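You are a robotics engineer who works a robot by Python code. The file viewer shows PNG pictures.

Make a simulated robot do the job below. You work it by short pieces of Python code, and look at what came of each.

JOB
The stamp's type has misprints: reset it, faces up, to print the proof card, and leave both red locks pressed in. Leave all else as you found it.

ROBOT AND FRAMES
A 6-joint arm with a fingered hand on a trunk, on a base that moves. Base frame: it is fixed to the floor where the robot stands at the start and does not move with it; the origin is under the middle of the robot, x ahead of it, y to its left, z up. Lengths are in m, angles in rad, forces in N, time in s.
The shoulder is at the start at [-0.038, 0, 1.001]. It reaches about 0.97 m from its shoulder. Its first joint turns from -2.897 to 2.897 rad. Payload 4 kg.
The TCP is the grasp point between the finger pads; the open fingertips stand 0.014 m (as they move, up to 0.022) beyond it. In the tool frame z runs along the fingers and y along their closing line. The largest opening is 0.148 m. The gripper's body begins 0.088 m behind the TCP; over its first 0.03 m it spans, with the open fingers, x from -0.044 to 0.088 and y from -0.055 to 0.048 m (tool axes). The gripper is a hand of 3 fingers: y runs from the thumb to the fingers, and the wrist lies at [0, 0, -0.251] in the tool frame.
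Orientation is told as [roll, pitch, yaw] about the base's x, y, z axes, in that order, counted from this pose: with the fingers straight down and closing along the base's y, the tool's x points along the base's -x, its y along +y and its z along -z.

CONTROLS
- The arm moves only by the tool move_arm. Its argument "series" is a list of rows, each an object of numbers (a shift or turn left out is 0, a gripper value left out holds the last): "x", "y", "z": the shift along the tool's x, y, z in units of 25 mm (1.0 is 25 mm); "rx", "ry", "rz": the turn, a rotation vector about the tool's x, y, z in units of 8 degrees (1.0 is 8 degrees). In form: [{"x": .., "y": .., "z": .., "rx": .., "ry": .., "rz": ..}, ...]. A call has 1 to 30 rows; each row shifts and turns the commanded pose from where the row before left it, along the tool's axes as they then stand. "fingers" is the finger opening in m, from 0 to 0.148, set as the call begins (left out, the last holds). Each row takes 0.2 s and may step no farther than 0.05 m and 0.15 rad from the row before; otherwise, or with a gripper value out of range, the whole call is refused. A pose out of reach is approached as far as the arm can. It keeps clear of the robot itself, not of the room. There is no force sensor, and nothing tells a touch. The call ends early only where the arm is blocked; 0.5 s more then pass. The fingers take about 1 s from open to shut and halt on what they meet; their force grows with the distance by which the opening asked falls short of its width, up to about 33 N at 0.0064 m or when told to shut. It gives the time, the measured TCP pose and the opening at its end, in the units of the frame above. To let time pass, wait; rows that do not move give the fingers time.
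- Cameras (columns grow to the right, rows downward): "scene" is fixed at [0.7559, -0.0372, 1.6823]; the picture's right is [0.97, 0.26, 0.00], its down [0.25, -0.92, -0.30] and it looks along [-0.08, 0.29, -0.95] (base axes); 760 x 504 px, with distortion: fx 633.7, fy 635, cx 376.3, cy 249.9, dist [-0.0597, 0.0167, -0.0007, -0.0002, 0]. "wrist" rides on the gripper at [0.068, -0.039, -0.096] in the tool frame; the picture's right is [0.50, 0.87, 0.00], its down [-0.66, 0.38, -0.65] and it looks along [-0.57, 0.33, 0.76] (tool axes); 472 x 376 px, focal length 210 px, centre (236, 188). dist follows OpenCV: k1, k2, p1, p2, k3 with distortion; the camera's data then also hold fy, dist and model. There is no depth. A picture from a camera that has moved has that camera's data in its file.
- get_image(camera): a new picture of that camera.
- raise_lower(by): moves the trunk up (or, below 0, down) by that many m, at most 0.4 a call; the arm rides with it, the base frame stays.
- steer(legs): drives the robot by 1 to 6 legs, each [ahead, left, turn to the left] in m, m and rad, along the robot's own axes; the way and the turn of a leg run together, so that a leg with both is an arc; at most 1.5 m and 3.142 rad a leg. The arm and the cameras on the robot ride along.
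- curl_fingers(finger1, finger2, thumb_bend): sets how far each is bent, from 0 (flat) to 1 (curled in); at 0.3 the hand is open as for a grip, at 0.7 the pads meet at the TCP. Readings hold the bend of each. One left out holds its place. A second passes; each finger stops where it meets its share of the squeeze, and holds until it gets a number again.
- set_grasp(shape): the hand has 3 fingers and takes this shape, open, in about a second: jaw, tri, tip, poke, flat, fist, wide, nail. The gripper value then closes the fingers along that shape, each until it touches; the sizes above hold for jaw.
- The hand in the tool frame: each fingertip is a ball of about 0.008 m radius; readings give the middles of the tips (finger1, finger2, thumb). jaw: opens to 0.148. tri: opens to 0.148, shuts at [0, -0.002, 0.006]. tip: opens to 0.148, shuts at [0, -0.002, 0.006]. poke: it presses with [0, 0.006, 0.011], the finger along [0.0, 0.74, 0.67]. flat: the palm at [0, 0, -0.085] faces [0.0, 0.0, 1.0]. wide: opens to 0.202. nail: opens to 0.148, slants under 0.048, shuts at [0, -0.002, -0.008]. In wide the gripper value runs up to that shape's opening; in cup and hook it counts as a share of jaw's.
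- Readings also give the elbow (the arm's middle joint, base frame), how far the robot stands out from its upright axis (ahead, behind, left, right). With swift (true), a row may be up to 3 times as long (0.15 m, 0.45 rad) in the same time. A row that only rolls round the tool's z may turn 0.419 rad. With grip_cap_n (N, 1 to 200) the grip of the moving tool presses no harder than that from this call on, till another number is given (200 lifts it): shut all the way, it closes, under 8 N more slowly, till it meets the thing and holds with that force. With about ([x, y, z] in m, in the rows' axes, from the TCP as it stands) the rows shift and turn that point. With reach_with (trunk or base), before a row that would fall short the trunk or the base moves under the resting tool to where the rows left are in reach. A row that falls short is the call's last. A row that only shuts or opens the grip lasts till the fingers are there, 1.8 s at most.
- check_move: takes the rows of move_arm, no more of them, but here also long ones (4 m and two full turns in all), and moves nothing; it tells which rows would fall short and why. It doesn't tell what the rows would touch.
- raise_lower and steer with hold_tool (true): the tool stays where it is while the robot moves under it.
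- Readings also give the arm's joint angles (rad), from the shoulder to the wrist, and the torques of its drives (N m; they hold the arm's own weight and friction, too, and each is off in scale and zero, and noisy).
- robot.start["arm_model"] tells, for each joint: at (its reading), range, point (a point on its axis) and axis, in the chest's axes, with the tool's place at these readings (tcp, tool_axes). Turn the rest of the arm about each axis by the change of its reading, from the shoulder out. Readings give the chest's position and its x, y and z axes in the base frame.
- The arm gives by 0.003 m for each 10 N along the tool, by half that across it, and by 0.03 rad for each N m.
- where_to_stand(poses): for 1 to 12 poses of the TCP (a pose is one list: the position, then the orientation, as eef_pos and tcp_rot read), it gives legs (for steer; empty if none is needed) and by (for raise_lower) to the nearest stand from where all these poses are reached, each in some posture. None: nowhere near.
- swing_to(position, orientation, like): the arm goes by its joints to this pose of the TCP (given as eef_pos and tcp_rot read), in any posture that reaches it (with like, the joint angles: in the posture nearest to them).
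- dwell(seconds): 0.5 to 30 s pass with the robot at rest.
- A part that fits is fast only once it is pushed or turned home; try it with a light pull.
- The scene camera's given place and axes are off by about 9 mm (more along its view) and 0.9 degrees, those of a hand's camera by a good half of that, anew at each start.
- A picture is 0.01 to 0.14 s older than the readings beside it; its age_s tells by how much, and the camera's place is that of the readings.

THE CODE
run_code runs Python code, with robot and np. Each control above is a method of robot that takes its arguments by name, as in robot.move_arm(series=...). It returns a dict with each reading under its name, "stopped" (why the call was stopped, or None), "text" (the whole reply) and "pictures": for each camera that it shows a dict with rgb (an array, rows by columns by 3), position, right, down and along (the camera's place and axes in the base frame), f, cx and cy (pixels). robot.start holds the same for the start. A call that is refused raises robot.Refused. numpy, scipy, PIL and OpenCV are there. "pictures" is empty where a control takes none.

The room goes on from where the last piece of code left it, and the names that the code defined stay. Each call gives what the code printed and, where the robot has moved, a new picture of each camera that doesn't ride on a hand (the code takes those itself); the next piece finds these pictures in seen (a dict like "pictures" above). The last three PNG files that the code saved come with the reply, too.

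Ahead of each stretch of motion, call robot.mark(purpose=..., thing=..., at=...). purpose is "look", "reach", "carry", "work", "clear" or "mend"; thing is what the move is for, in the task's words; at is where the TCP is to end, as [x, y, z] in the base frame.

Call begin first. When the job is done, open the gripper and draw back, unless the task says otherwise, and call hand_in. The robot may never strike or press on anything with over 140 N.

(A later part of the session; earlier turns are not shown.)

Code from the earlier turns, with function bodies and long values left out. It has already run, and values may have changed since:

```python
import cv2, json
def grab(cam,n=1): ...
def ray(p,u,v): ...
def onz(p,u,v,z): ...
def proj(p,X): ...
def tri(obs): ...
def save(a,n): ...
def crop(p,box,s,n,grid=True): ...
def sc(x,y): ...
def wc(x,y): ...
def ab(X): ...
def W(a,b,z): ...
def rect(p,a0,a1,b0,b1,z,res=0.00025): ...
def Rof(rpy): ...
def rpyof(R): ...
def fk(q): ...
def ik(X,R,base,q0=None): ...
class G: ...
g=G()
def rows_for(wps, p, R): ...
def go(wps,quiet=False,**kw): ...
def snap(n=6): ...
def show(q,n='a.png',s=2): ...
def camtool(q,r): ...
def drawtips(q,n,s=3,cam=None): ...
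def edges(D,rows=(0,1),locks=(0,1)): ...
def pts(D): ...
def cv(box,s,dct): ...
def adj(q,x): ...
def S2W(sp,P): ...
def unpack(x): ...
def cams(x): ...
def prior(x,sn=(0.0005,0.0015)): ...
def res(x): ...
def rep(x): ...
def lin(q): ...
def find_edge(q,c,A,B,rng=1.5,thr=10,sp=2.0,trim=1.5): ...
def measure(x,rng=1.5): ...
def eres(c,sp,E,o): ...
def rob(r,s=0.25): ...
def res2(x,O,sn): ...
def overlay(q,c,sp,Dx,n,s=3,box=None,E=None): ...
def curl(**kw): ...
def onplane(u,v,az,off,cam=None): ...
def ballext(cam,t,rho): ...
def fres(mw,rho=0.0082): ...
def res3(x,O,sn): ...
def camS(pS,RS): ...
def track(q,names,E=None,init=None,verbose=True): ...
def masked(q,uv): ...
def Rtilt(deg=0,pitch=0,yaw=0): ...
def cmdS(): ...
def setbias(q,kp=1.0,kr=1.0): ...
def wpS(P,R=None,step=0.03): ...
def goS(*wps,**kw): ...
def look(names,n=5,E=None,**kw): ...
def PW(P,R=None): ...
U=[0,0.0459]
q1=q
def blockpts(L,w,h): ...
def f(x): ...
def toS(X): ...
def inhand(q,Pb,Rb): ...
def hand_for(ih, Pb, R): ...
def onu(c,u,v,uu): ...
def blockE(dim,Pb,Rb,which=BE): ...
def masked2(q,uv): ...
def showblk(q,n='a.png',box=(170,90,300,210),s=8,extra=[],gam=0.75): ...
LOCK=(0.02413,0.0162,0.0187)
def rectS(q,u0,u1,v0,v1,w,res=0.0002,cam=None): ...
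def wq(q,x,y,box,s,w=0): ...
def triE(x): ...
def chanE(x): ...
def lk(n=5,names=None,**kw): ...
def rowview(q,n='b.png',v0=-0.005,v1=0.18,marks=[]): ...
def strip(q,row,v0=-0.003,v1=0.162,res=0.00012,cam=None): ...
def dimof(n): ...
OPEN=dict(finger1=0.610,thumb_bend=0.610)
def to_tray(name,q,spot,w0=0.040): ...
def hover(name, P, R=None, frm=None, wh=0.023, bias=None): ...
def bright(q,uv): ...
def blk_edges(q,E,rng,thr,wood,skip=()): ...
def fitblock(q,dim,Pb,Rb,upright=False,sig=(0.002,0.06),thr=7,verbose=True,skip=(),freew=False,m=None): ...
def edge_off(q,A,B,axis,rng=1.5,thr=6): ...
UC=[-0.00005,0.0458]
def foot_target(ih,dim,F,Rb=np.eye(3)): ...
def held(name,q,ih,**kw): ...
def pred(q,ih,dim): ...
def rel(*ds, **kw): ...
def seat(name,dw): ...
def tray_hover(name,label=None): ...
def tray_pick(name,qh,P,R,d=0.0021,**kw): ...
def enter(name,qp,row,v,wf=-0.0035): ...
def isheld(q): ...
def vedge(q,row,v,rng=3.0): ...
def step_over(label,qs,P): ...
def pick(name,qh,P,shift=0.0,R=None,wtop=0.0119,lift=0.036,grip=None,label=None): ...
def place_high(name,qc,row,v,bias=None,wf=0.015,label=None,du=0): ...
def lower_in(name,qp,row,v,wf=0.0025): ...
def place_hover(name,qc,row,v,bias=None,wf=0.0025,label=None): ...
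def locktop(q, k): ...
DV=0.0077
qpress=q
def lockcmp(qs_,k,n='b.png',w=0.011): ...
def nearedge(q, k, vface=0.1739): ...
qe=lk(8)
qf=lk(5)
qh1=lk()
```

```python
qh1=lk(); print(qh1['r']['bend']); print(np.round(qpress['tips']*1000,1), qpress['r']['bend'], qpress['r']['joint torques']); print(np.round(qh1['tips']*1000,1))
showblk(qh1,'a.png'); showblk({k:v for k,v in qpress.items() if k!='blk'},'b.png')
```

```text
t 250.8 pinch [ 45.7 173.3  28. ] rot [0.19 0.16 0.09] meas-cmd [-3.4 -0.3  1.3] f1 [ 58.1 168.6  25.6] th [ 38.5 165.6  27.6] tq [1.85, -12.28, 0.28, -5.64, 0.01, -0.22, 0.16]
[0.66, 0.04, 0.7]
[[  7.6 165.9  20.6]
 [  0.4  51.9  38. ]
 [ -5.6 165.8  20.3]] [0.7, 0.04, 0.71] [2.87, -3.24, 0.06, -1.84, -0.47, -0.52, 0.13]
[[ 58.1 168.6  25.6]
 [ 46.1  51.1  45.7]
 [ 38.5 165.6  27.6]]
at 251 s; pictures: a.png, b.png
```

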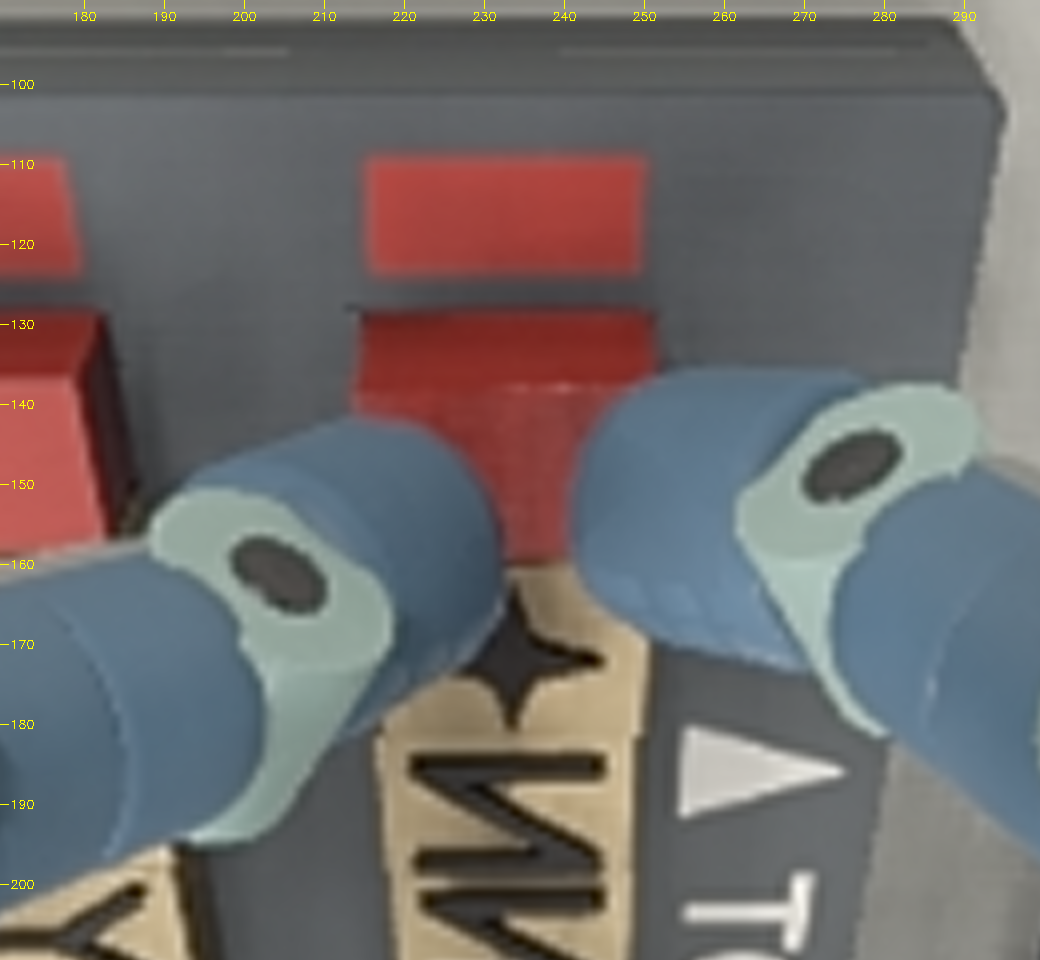

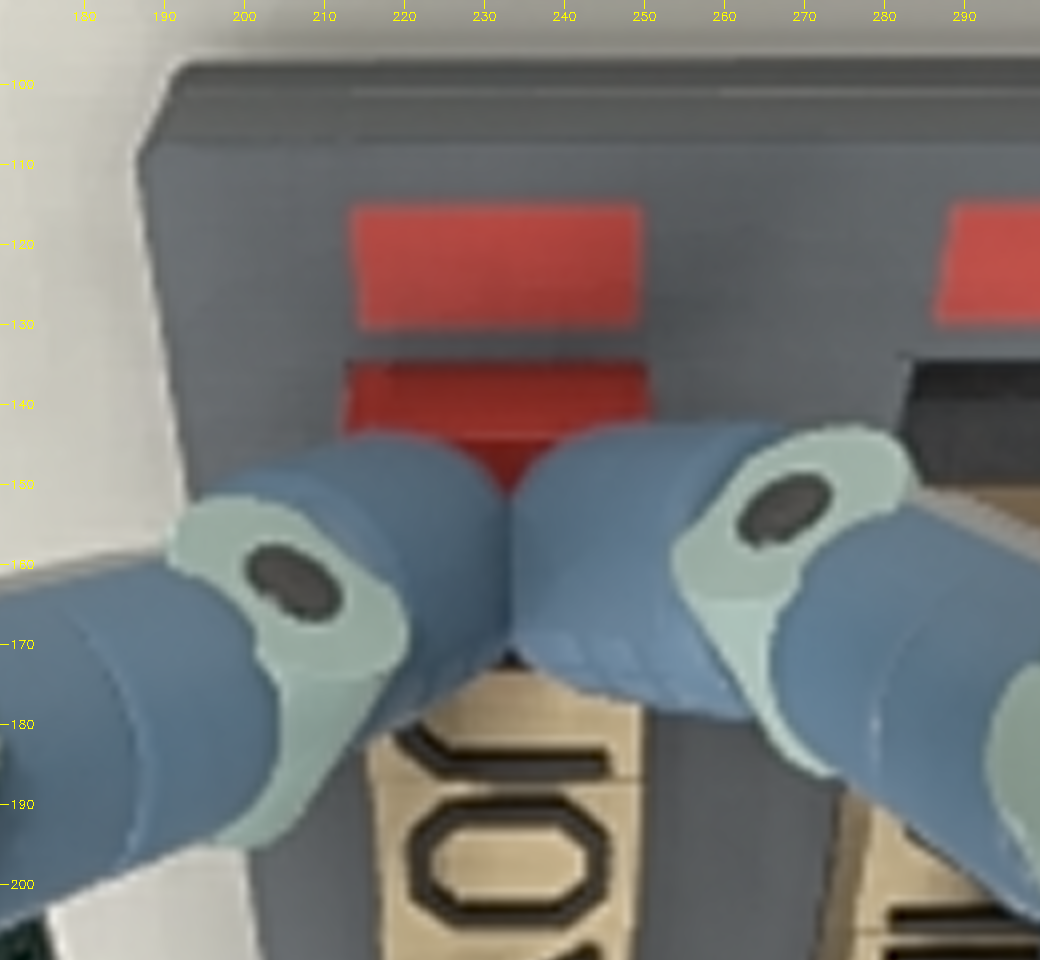

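```python
rel(([-0.0002,0.0008,-0.0045],0.0015),([0,0,-0.0113],0.002))
qpress1=lk(); print(qpress1['r']['bend'],qpress1['r']['stopped'],g.r['stopped'])
showblk(qpress1,'a.png')
```

```text
t 253.3 pinch [ 44.6 175.2  20.3] rot [0.21 0.08 0.1 ] meas-cmd [-4.3  0.8  9.4] f1 [ 51.5 166.8  20.9] th [ 38.8 166.8  20.8] tq [1.98, -5.95, 0.34, -2.96, -0.03, -1.29, 0.15]
[0.7, 0.04, 0.71] None None
at 253 s; pictures: scene, a.png
```

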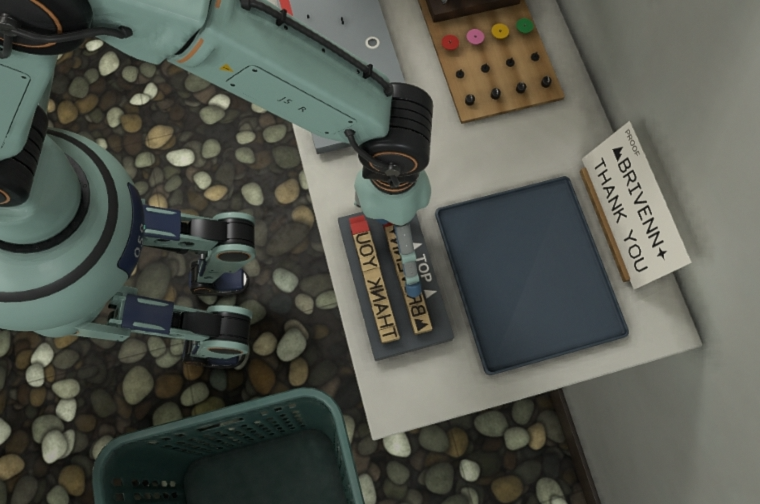

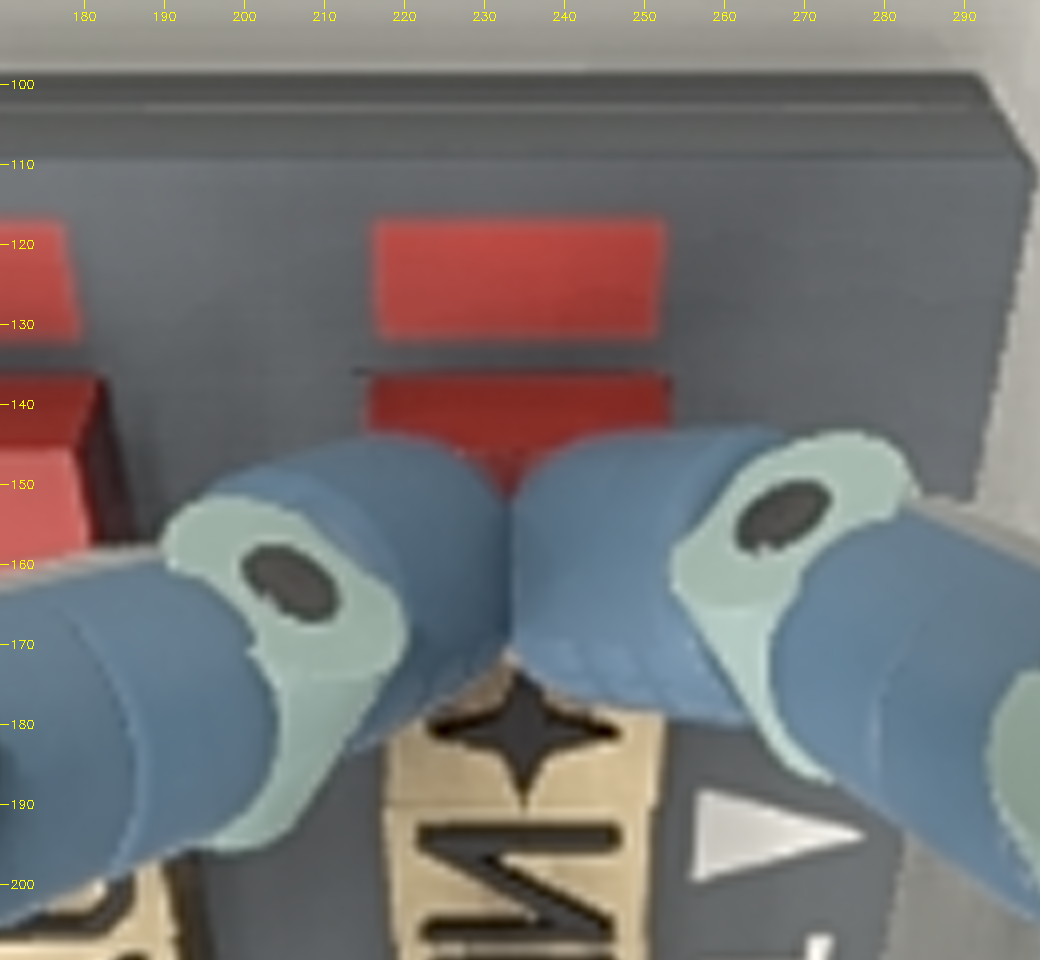

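```python
def prof(q,k,us,vface=0.1739):
    c=q['cam']; ws=np.arange(-0.002,0.0151,0.0005); out=[]
    for w in ws:
        uv=proj(c,np.array([[U[k]+d,vface,w] for d in us]))
        out.append(np.mean([cv2.getRectSubPix(q['rgb'][...,0].astype(np.float32),(1,1),(float(a),float(b)))[0,0] for a,b in uv]))
    return np.round(out).astype(int)
qq2=lk(12)
print(np.arange(-2,15.1,0.5))
print('L1 now',prof(qq2,1,np.linspace(-0.002,0.0,4)))
print('L0 now',prof(qq2,0,np.linspace(0.006,0.01,4)))
print('L0 pressed',prof(qpress,0,np.linspace(-0.001,0.001,4)))
print('L1 before',prof(qh1,1,np.linspace(-0.006,-0.002,4)))
a=[np.clip(255*(np.clip(rectS(x,U[k]-0.016,U[k]+0.016,0.148,0.186,0.011,0.00008),0,255)/255)**0.6,0,255).astype(np.uint8) for x,k in ((qpress,0),(qq2,1),(qh1,1))]
save(np.concatenate(a,1).copy(),'b.png')
```

```text
t 253.3 pinch [ 44.6 175.2  20.3] rot [0.21 0.08 0.1 ] meas-cmd [-4.3  0.8  9.4] f1 [ 51.5 166.8  20.9] th [ 38.8 166.8  20.8] tq [1.98, -5.95, 0.34, -2.96, -0.03, -1.29, 0.15]
[-2.  -1.5 -1.  -0.5  0.   0.5  1.   1.5  2.   2.5  3.   3.5  4.   4.5  5.   5.5  6.   6.5  7.   7.5  8.   8.5  9.   9.5 10.  10.5 11.  11.5 12.  12.5 13.
 13.5 14.  14.5 15. ]
L1 now [ 53  56  61  70  79  85  89  93  95  96  97  98  98  99 100 102 103 104 105 106 107 107 107 105 104 101  98  94  90  85  82  79  76  74  71]
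L0 now [ 53  55  61  69  77  82  87  91  93  96  97  98  98 100 101 103 104 105 106 107 108 108 109 110 112 119 133 146 156 166 169 169 169 170 171]
L0 pressed [ 53  55  57  59  64  70  75  81  87  92  95  98 101 102 104 106 107 109 111 113 115 117 118 118 118 119 120 114 101  88  85  81  79  76  74]
L1 before [ 53  55  59  65  71  76  80  85  88  90  92  94  95  96  97  99 100 102 104 106 107 108 109 110 111 111 111 111 111 111 111 112 113 112 112]
at 253 s; pictures: b.png
```

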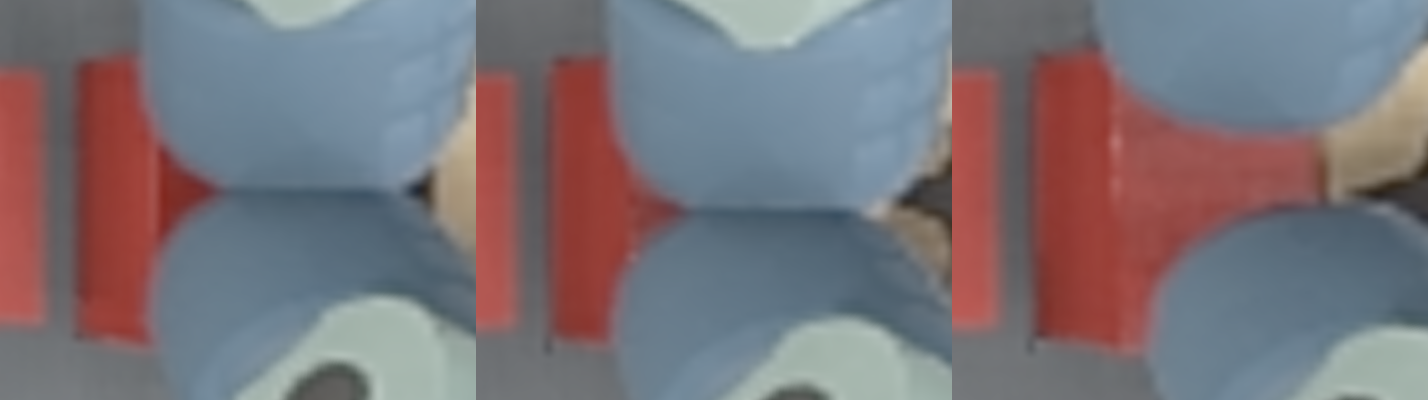

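```python
rel(([0.0005,-0.0003,-0.0025],0.0013))
qpress2=lk()
robot.mark(purpose='work',thing='upper red lock (check with a light pull)',at=PW([UC[1],0.1663,0.0102]))
rel(([0,0,0.0125],0.005),([0,-0.002,0.005],0.005))
curl(**OPEN)
qL1=lk(8); print(nearedge(qL1,1), qL1['r']['bend'])
lockcmp([q1,qh1,qL1],1); showblk(qL1,'a.png')
```

```text
t 253.9 pinch [ 44.9 174.9  20.5] rot [ 0.2  -0.06  0.11] meas-cmd [-4.5  0.8 12.1] f1 [ 51.1 167.   20.6] th [ 38.  167.4  20.2] tq [2.93, -2.19, 0.37, -2.07, -0.32, -1.45, 0.11]
t 256.5 bend [0.64, 0.04, 0.63] tips [[0.0162, 0.0104, 0.007], [-0.0956, 0.0553, -0.0121], [-0.0002, -0.0219, 0.0055]] abz [ 0.741  -0.1101  0.8508] None
t 256.5 pinch [ 45.4 172.6  26.7] rot [0.11 0.11 0.12] meas-cmd [-4.   0.5  0.8] f1 [ 62.5 169.8  25.7] th [ 26.4 171.7  27.2] tq [1.8, -12.25, 0.07, -5.68, 0.01, -0.19, 0.16]
(np.float64(0.0108), np.float32(113.22241), np.float32(152.00282)) [0.64, 0.04, 0.63]
at 256 s; pictures: scene, b.png, a.png
```

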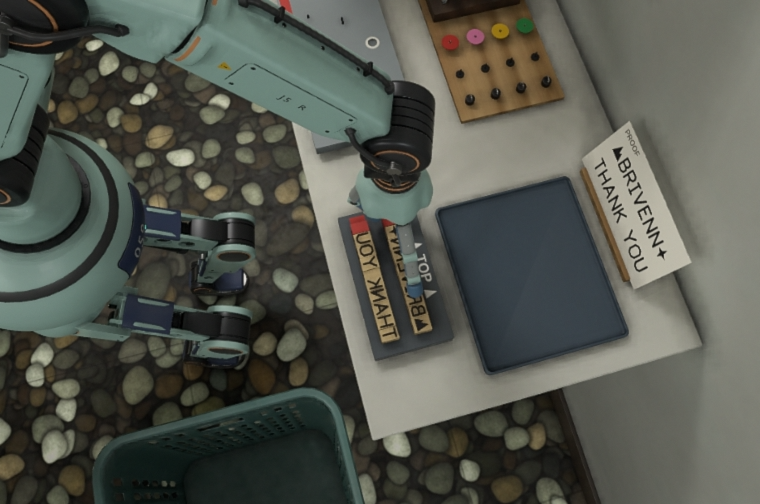

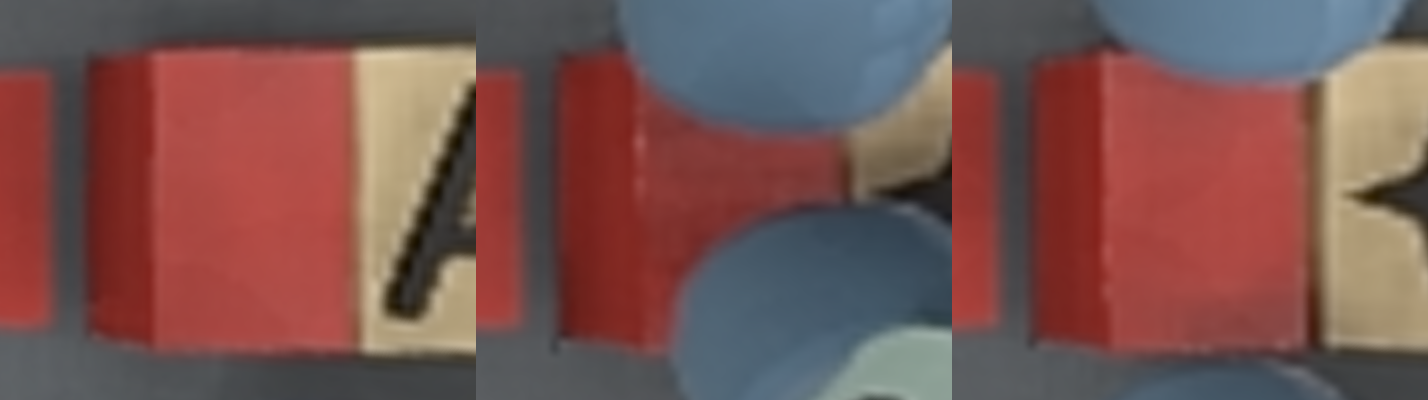

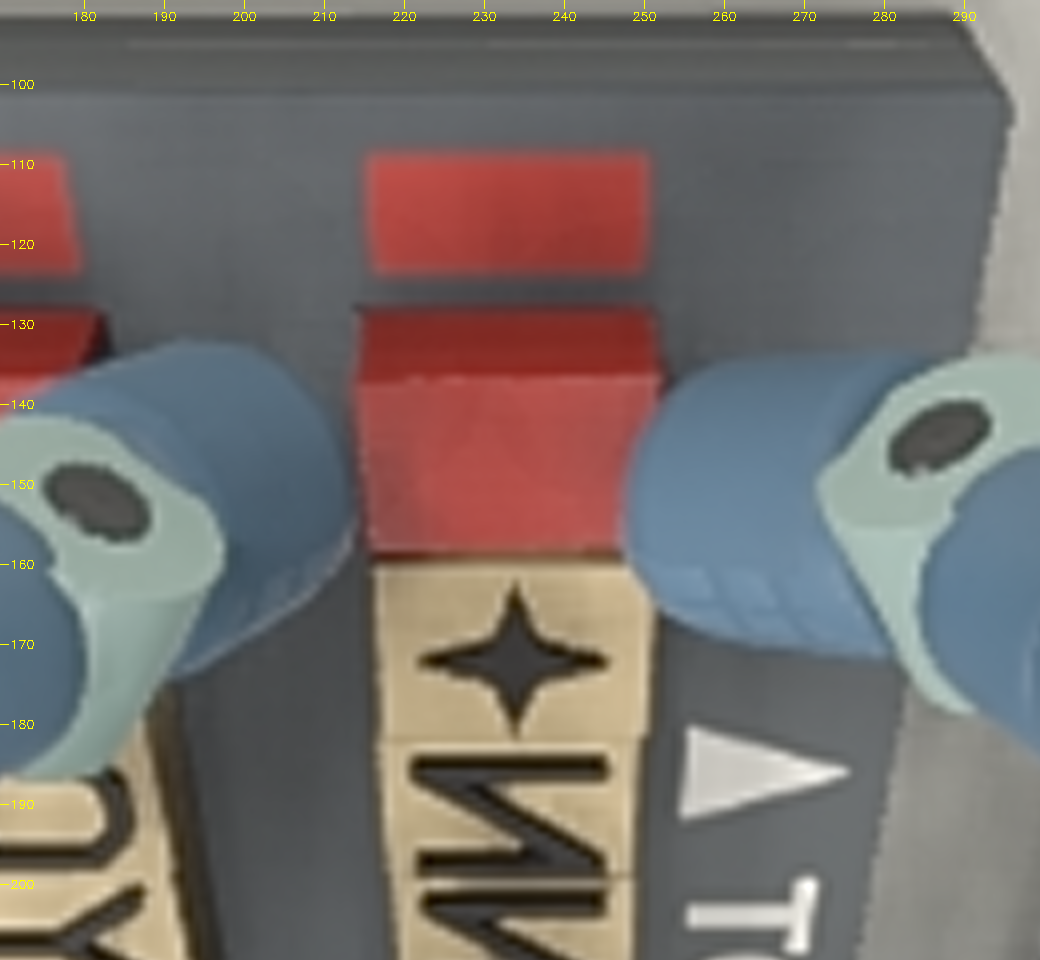

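```python
setbias(qL1,0.7,0.5); print(g.bp)
goS(([UC[1],0.1668,0.021],None,0.006),([UC[1],0.1663,0.0102],None,0.005))
qa=lk()
print('before',nearedge(qa,1))
ok=abs(qa['P'][0]-UC[1])<0.0013 and abs(qa['P'][1]-0.1663)<0.002 and abs(qa['P'][2]-0.0103)<0.001
print(ok)
if ok:
    curl(finger1=0.635,thumb_bend=0.625)
    rel(([0,0,0.003],0.0015))
    qg=lk()
    print('after',nearedge(qg,1), qg['r']['bend'])
    lockcmp([qa,qg],1); showblk(qg,'a.png')
else: showblk(qa,'a.png')
```

```text
[-0.00369687  0.00056469  0.00079492]
t 257.8 pinch [ 45.8 165.8  10.7] rot [0.18 0.13 0.07] meas-cmd [-3.7  0.   1.3] f1 [ 67.4 166.2  10.1] th [ 24.  167.1  10.7] tq [1.88, -12.88, 0.05, -5.31, -0.02, -0.3, 0.18]
before (np.float64(0.01125), np.float32(110.24081), np.float32(159.14511))
True
t 259.1 bend [0.63, 0.04, 0.62] tips [[0.0179, 0.0095, 0.0065], [-0.0956, 0.0553, -0.0121], [0.0004, -0.0227, 0.0062]] abz [ 0.7426 -0.117   0.8346] None
t 260.0 pinch [ 46.1 165.5  14.2] rot [0.15 0.09 0.06] meas-cmd [-3.4 -0.3  1.8] f1 [ 65.1 164.7  15.3] th [ 26.8 164.7  15.2] tq [1.84, -12.75, 0.18, -5.6, 0.01, -0.14, 0.14]
after (np.float64(0.0108), np.float32(113.210205), np.float32(149.09604)) [0.63, 0.04, 0.62]
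at 260 s; pictures: scene, b.png, a.png
```

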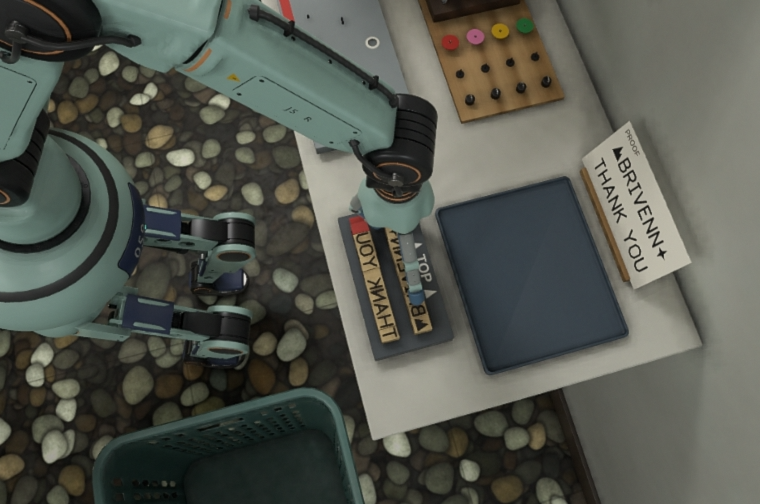

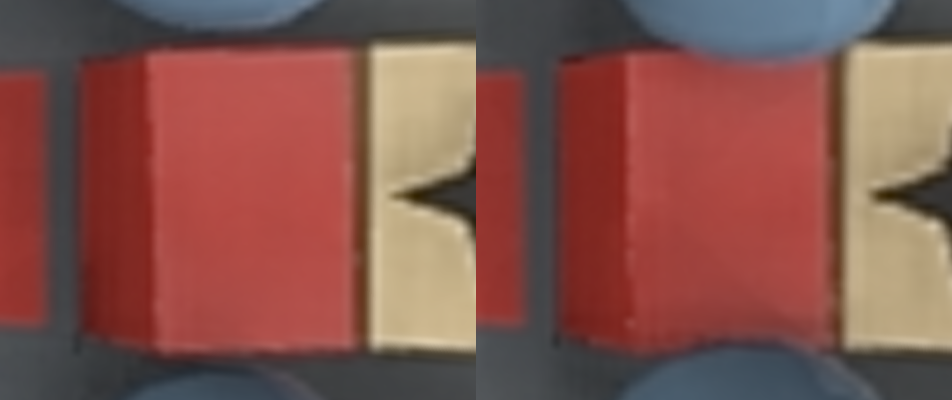

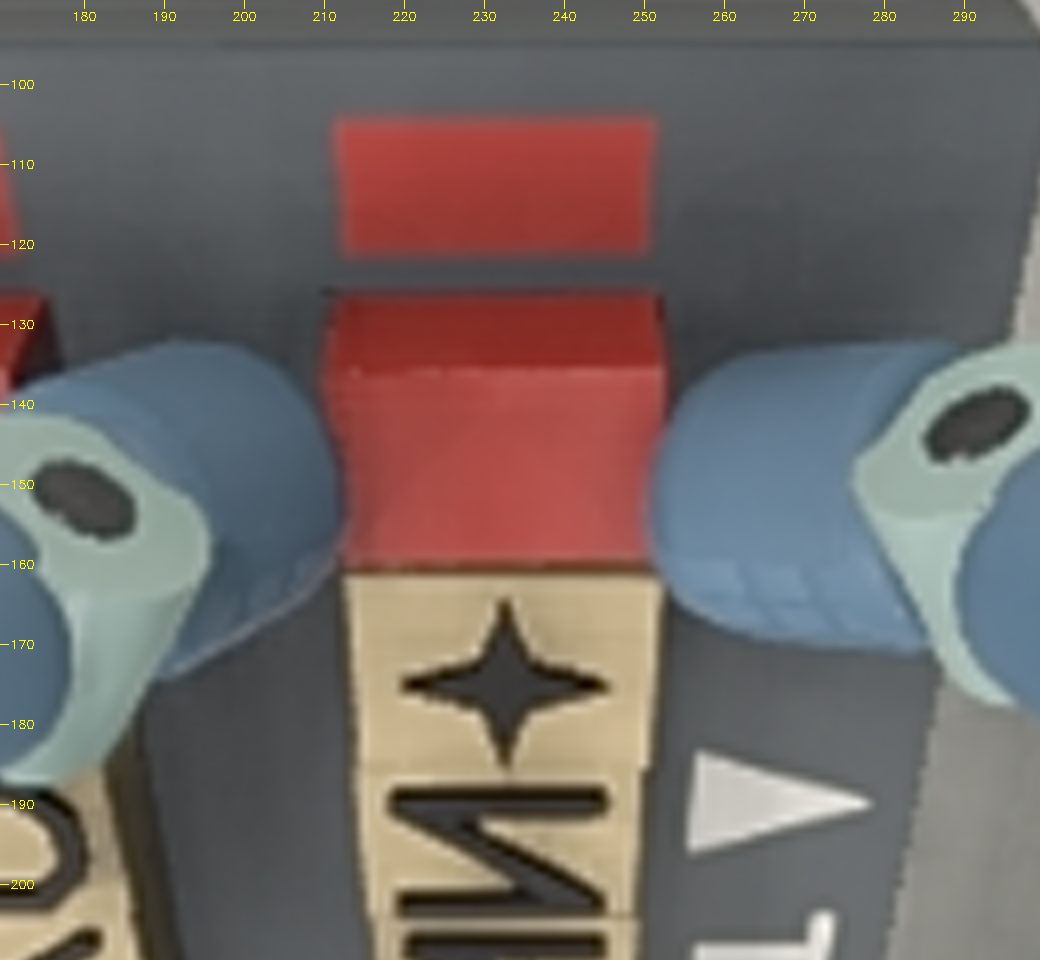

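```python
Pend=[0.03,0.225,0.17]
robot.mark(purpose='clear',thing='stamp',at=PW(Pend))
curl(**OPEN)
goS(([UC[1],0.1663,0.028],None,0.007),([UC[1],0.168,0.060],None,0.016))
qend0=lk(8)
r=goS(([0.042,0.182,0.115],None,0.025),(Pend,None,0.025),fingers=0.12)
print(r['stopped'],r['eef_pos'],r['bend'],r['text'][:400])
rowview(qend0,'a.png')
sc=grab('scene',8); crop(sc,(325,185,475,375),6,'b.png',grid=False)
qw=grab('wrist',8); crop(qw,(0,0,472,376),2,'c.png',grid=False)
```

```text
t 260.9 bend [0.61, 0.04, 0.6] tips [[0.0218, 0.0117, 0.0056], [-0.0956, 0.0553, -0.0121], [0.0009, -0.0249, 0.0052]] abz [ 0.7428 -0.1172  0.8371] None
t 262.6 pinch [ 46.6 167.3  61.5] rot [0.02 0.1  0.1 ] meas-cmd [-2.9 -0.1  2.3] f1 [ 68.3 167.5  60.7] th [ 25.6 168.8  62.4] tq [2.29, -11.46, 0.28, -5.98, 0.01, -0.09, 0.14]
None [0.6601, 0.3111, 0.9943] [0.38, 0.38, 0.38] time_s: 264.3
eef_pos: [0.6601, 0.3111, 0.9943]
tcp_rot: [0.001, 0.0, -1.573]
gripper_width: 0.1181
shape: wide
bend: [0.38, 0.38, 0.38]
fingertips: [[0.0592, 0.0344, 0.0062], [-0.0589, 0.0341, 0.0052], [0.0001, -0.0677, 0.0064]]
joint angles: [-0.016, 0.061, 0.0, 1.738, -0.003, 1.145, 0.286]
joint torques: [1.9, -9.4, 0.23, -6.76, 0.07, -0.09, 0.17]
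elbow: [0.3414, 0.2196, 1.354]
joints allow a t
at 264 s; pictures: scene, a.png, b.png, c.png
```

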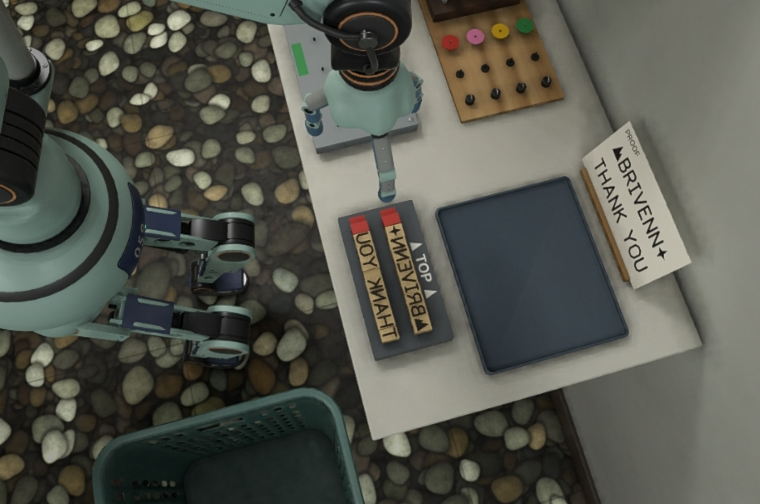

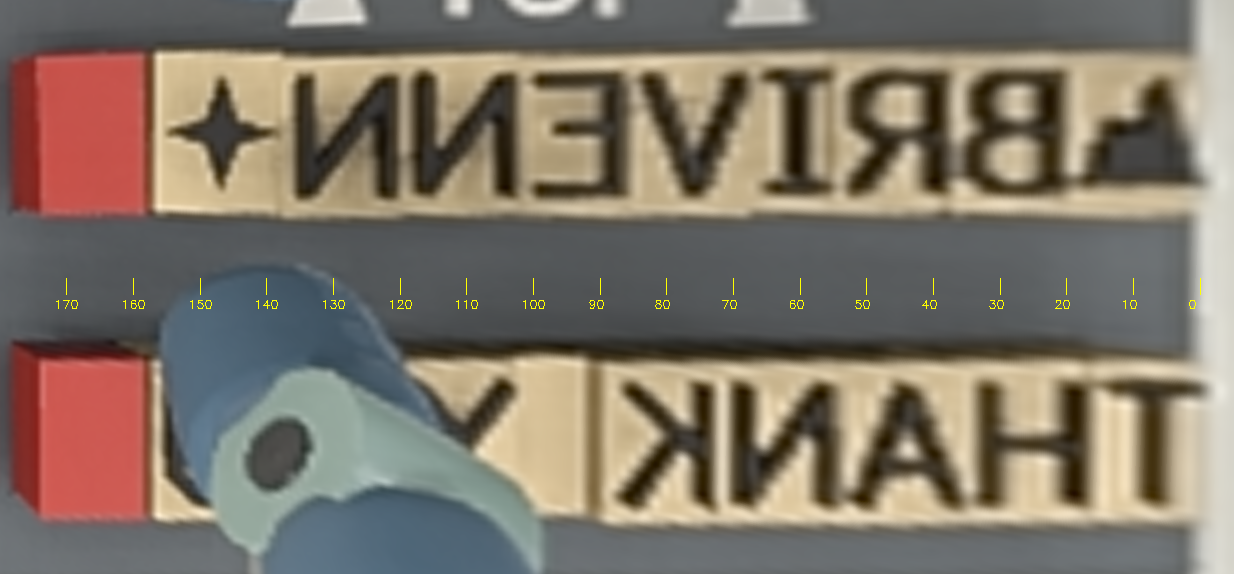

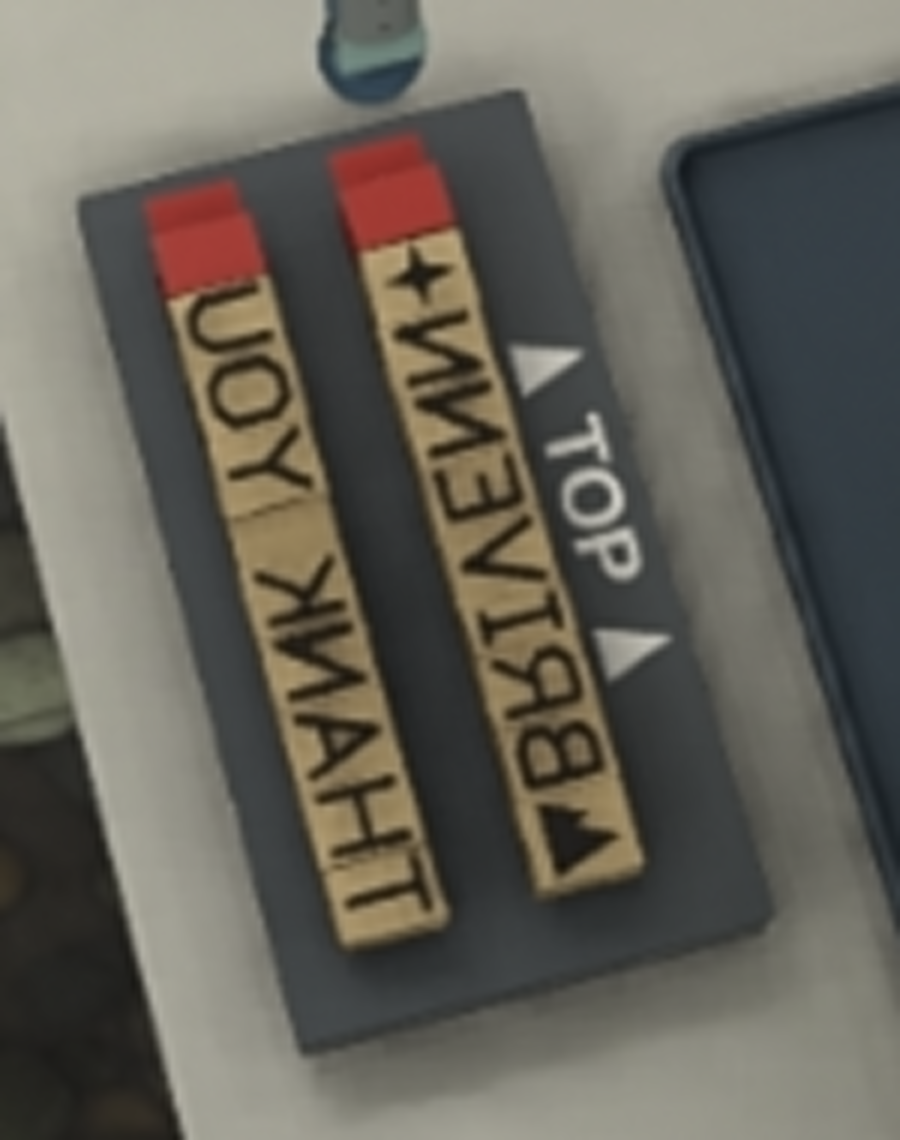

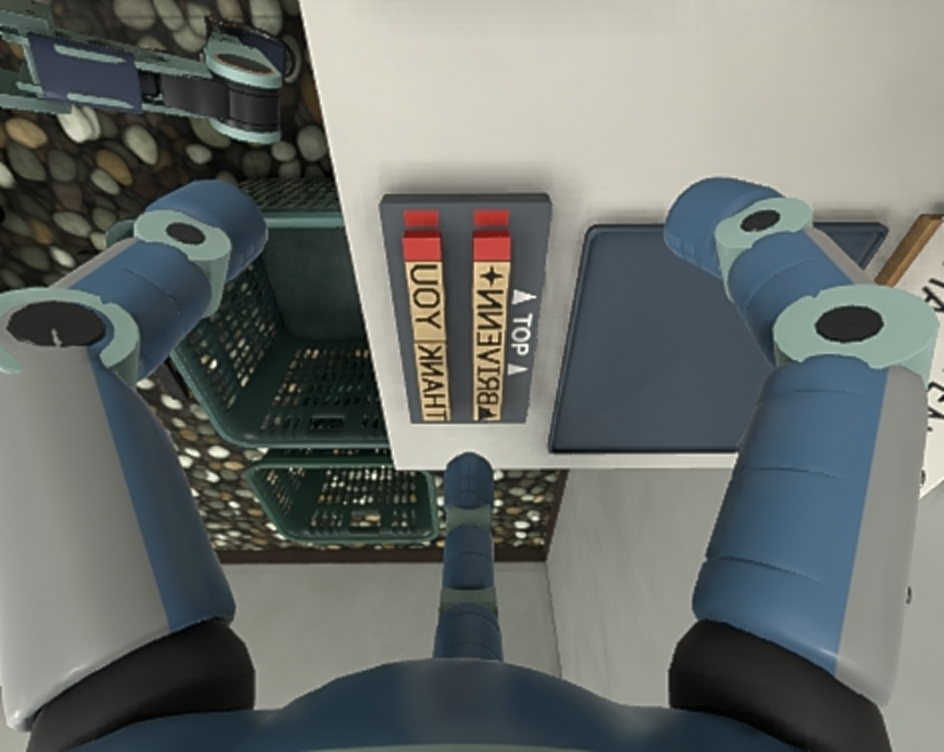

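```python
im=np.clip(sc['rgb'],0,255).astype(np.uint8)
def warp(src,W,H):
    M=cv2.getPerspectiveTransform(np.float32(src),np.float32([[0,0],[W,0],[W,H],[0,H]])); return cv2.warpPerspective(im,M,(W,H),flags=cv2.INTER_CUBIC)
st=warp([[412,200],[454,337],[375,360],[338,218]],1000,520)[:,::-1]
cd=warp([[631,122],[690,260],[635,289],[582,160]],1000,460)
save(np.concatenate([cd,st],0).copy(),'a.png')
s0=robot.start['pictures']['scene']['rgb']
save(np.concatenate([s0,im],1).copy(),'b.png')
```

```text
at 264 s; pictures: a.png, b.png
```

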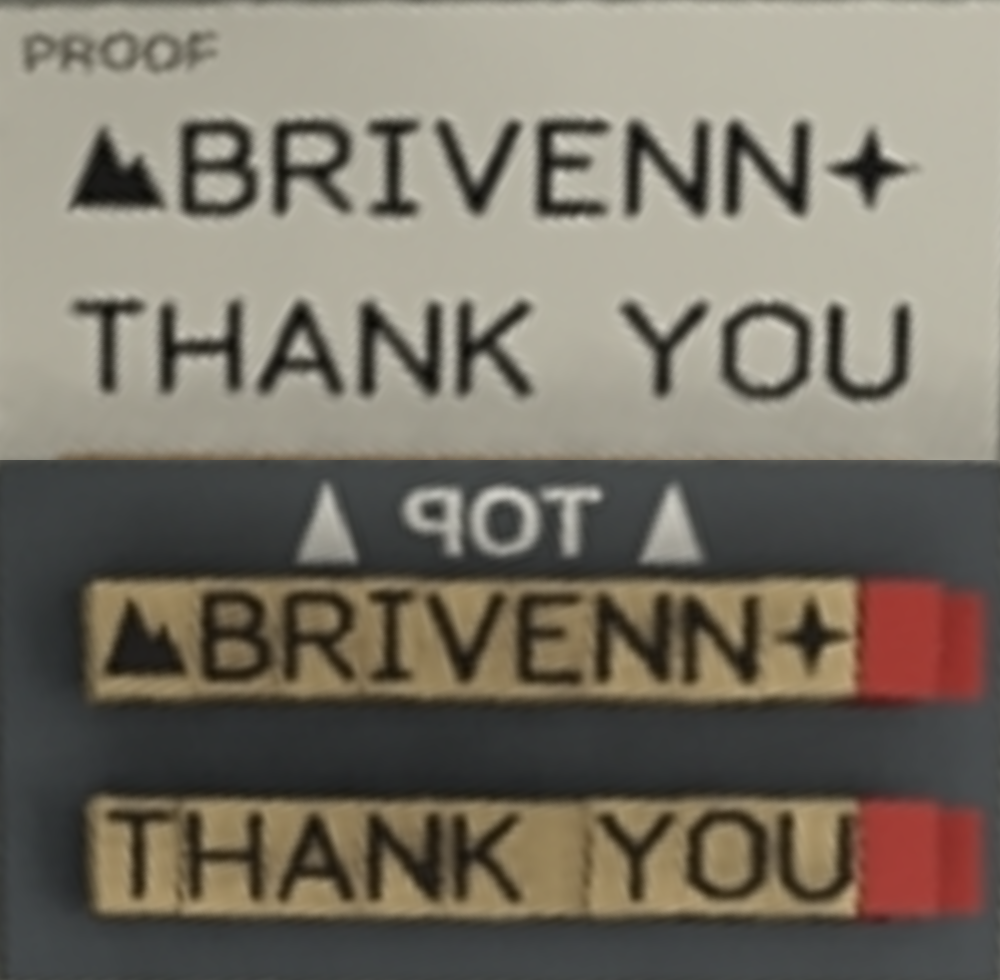

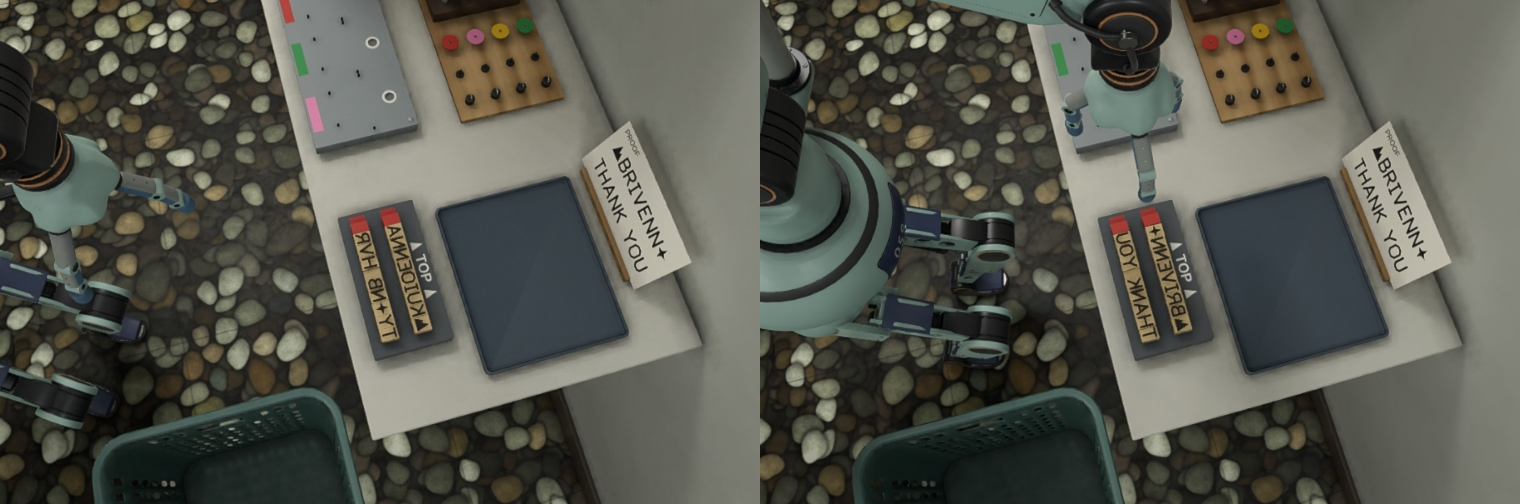

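Request:
hand_in()

```text
Handed in.
```

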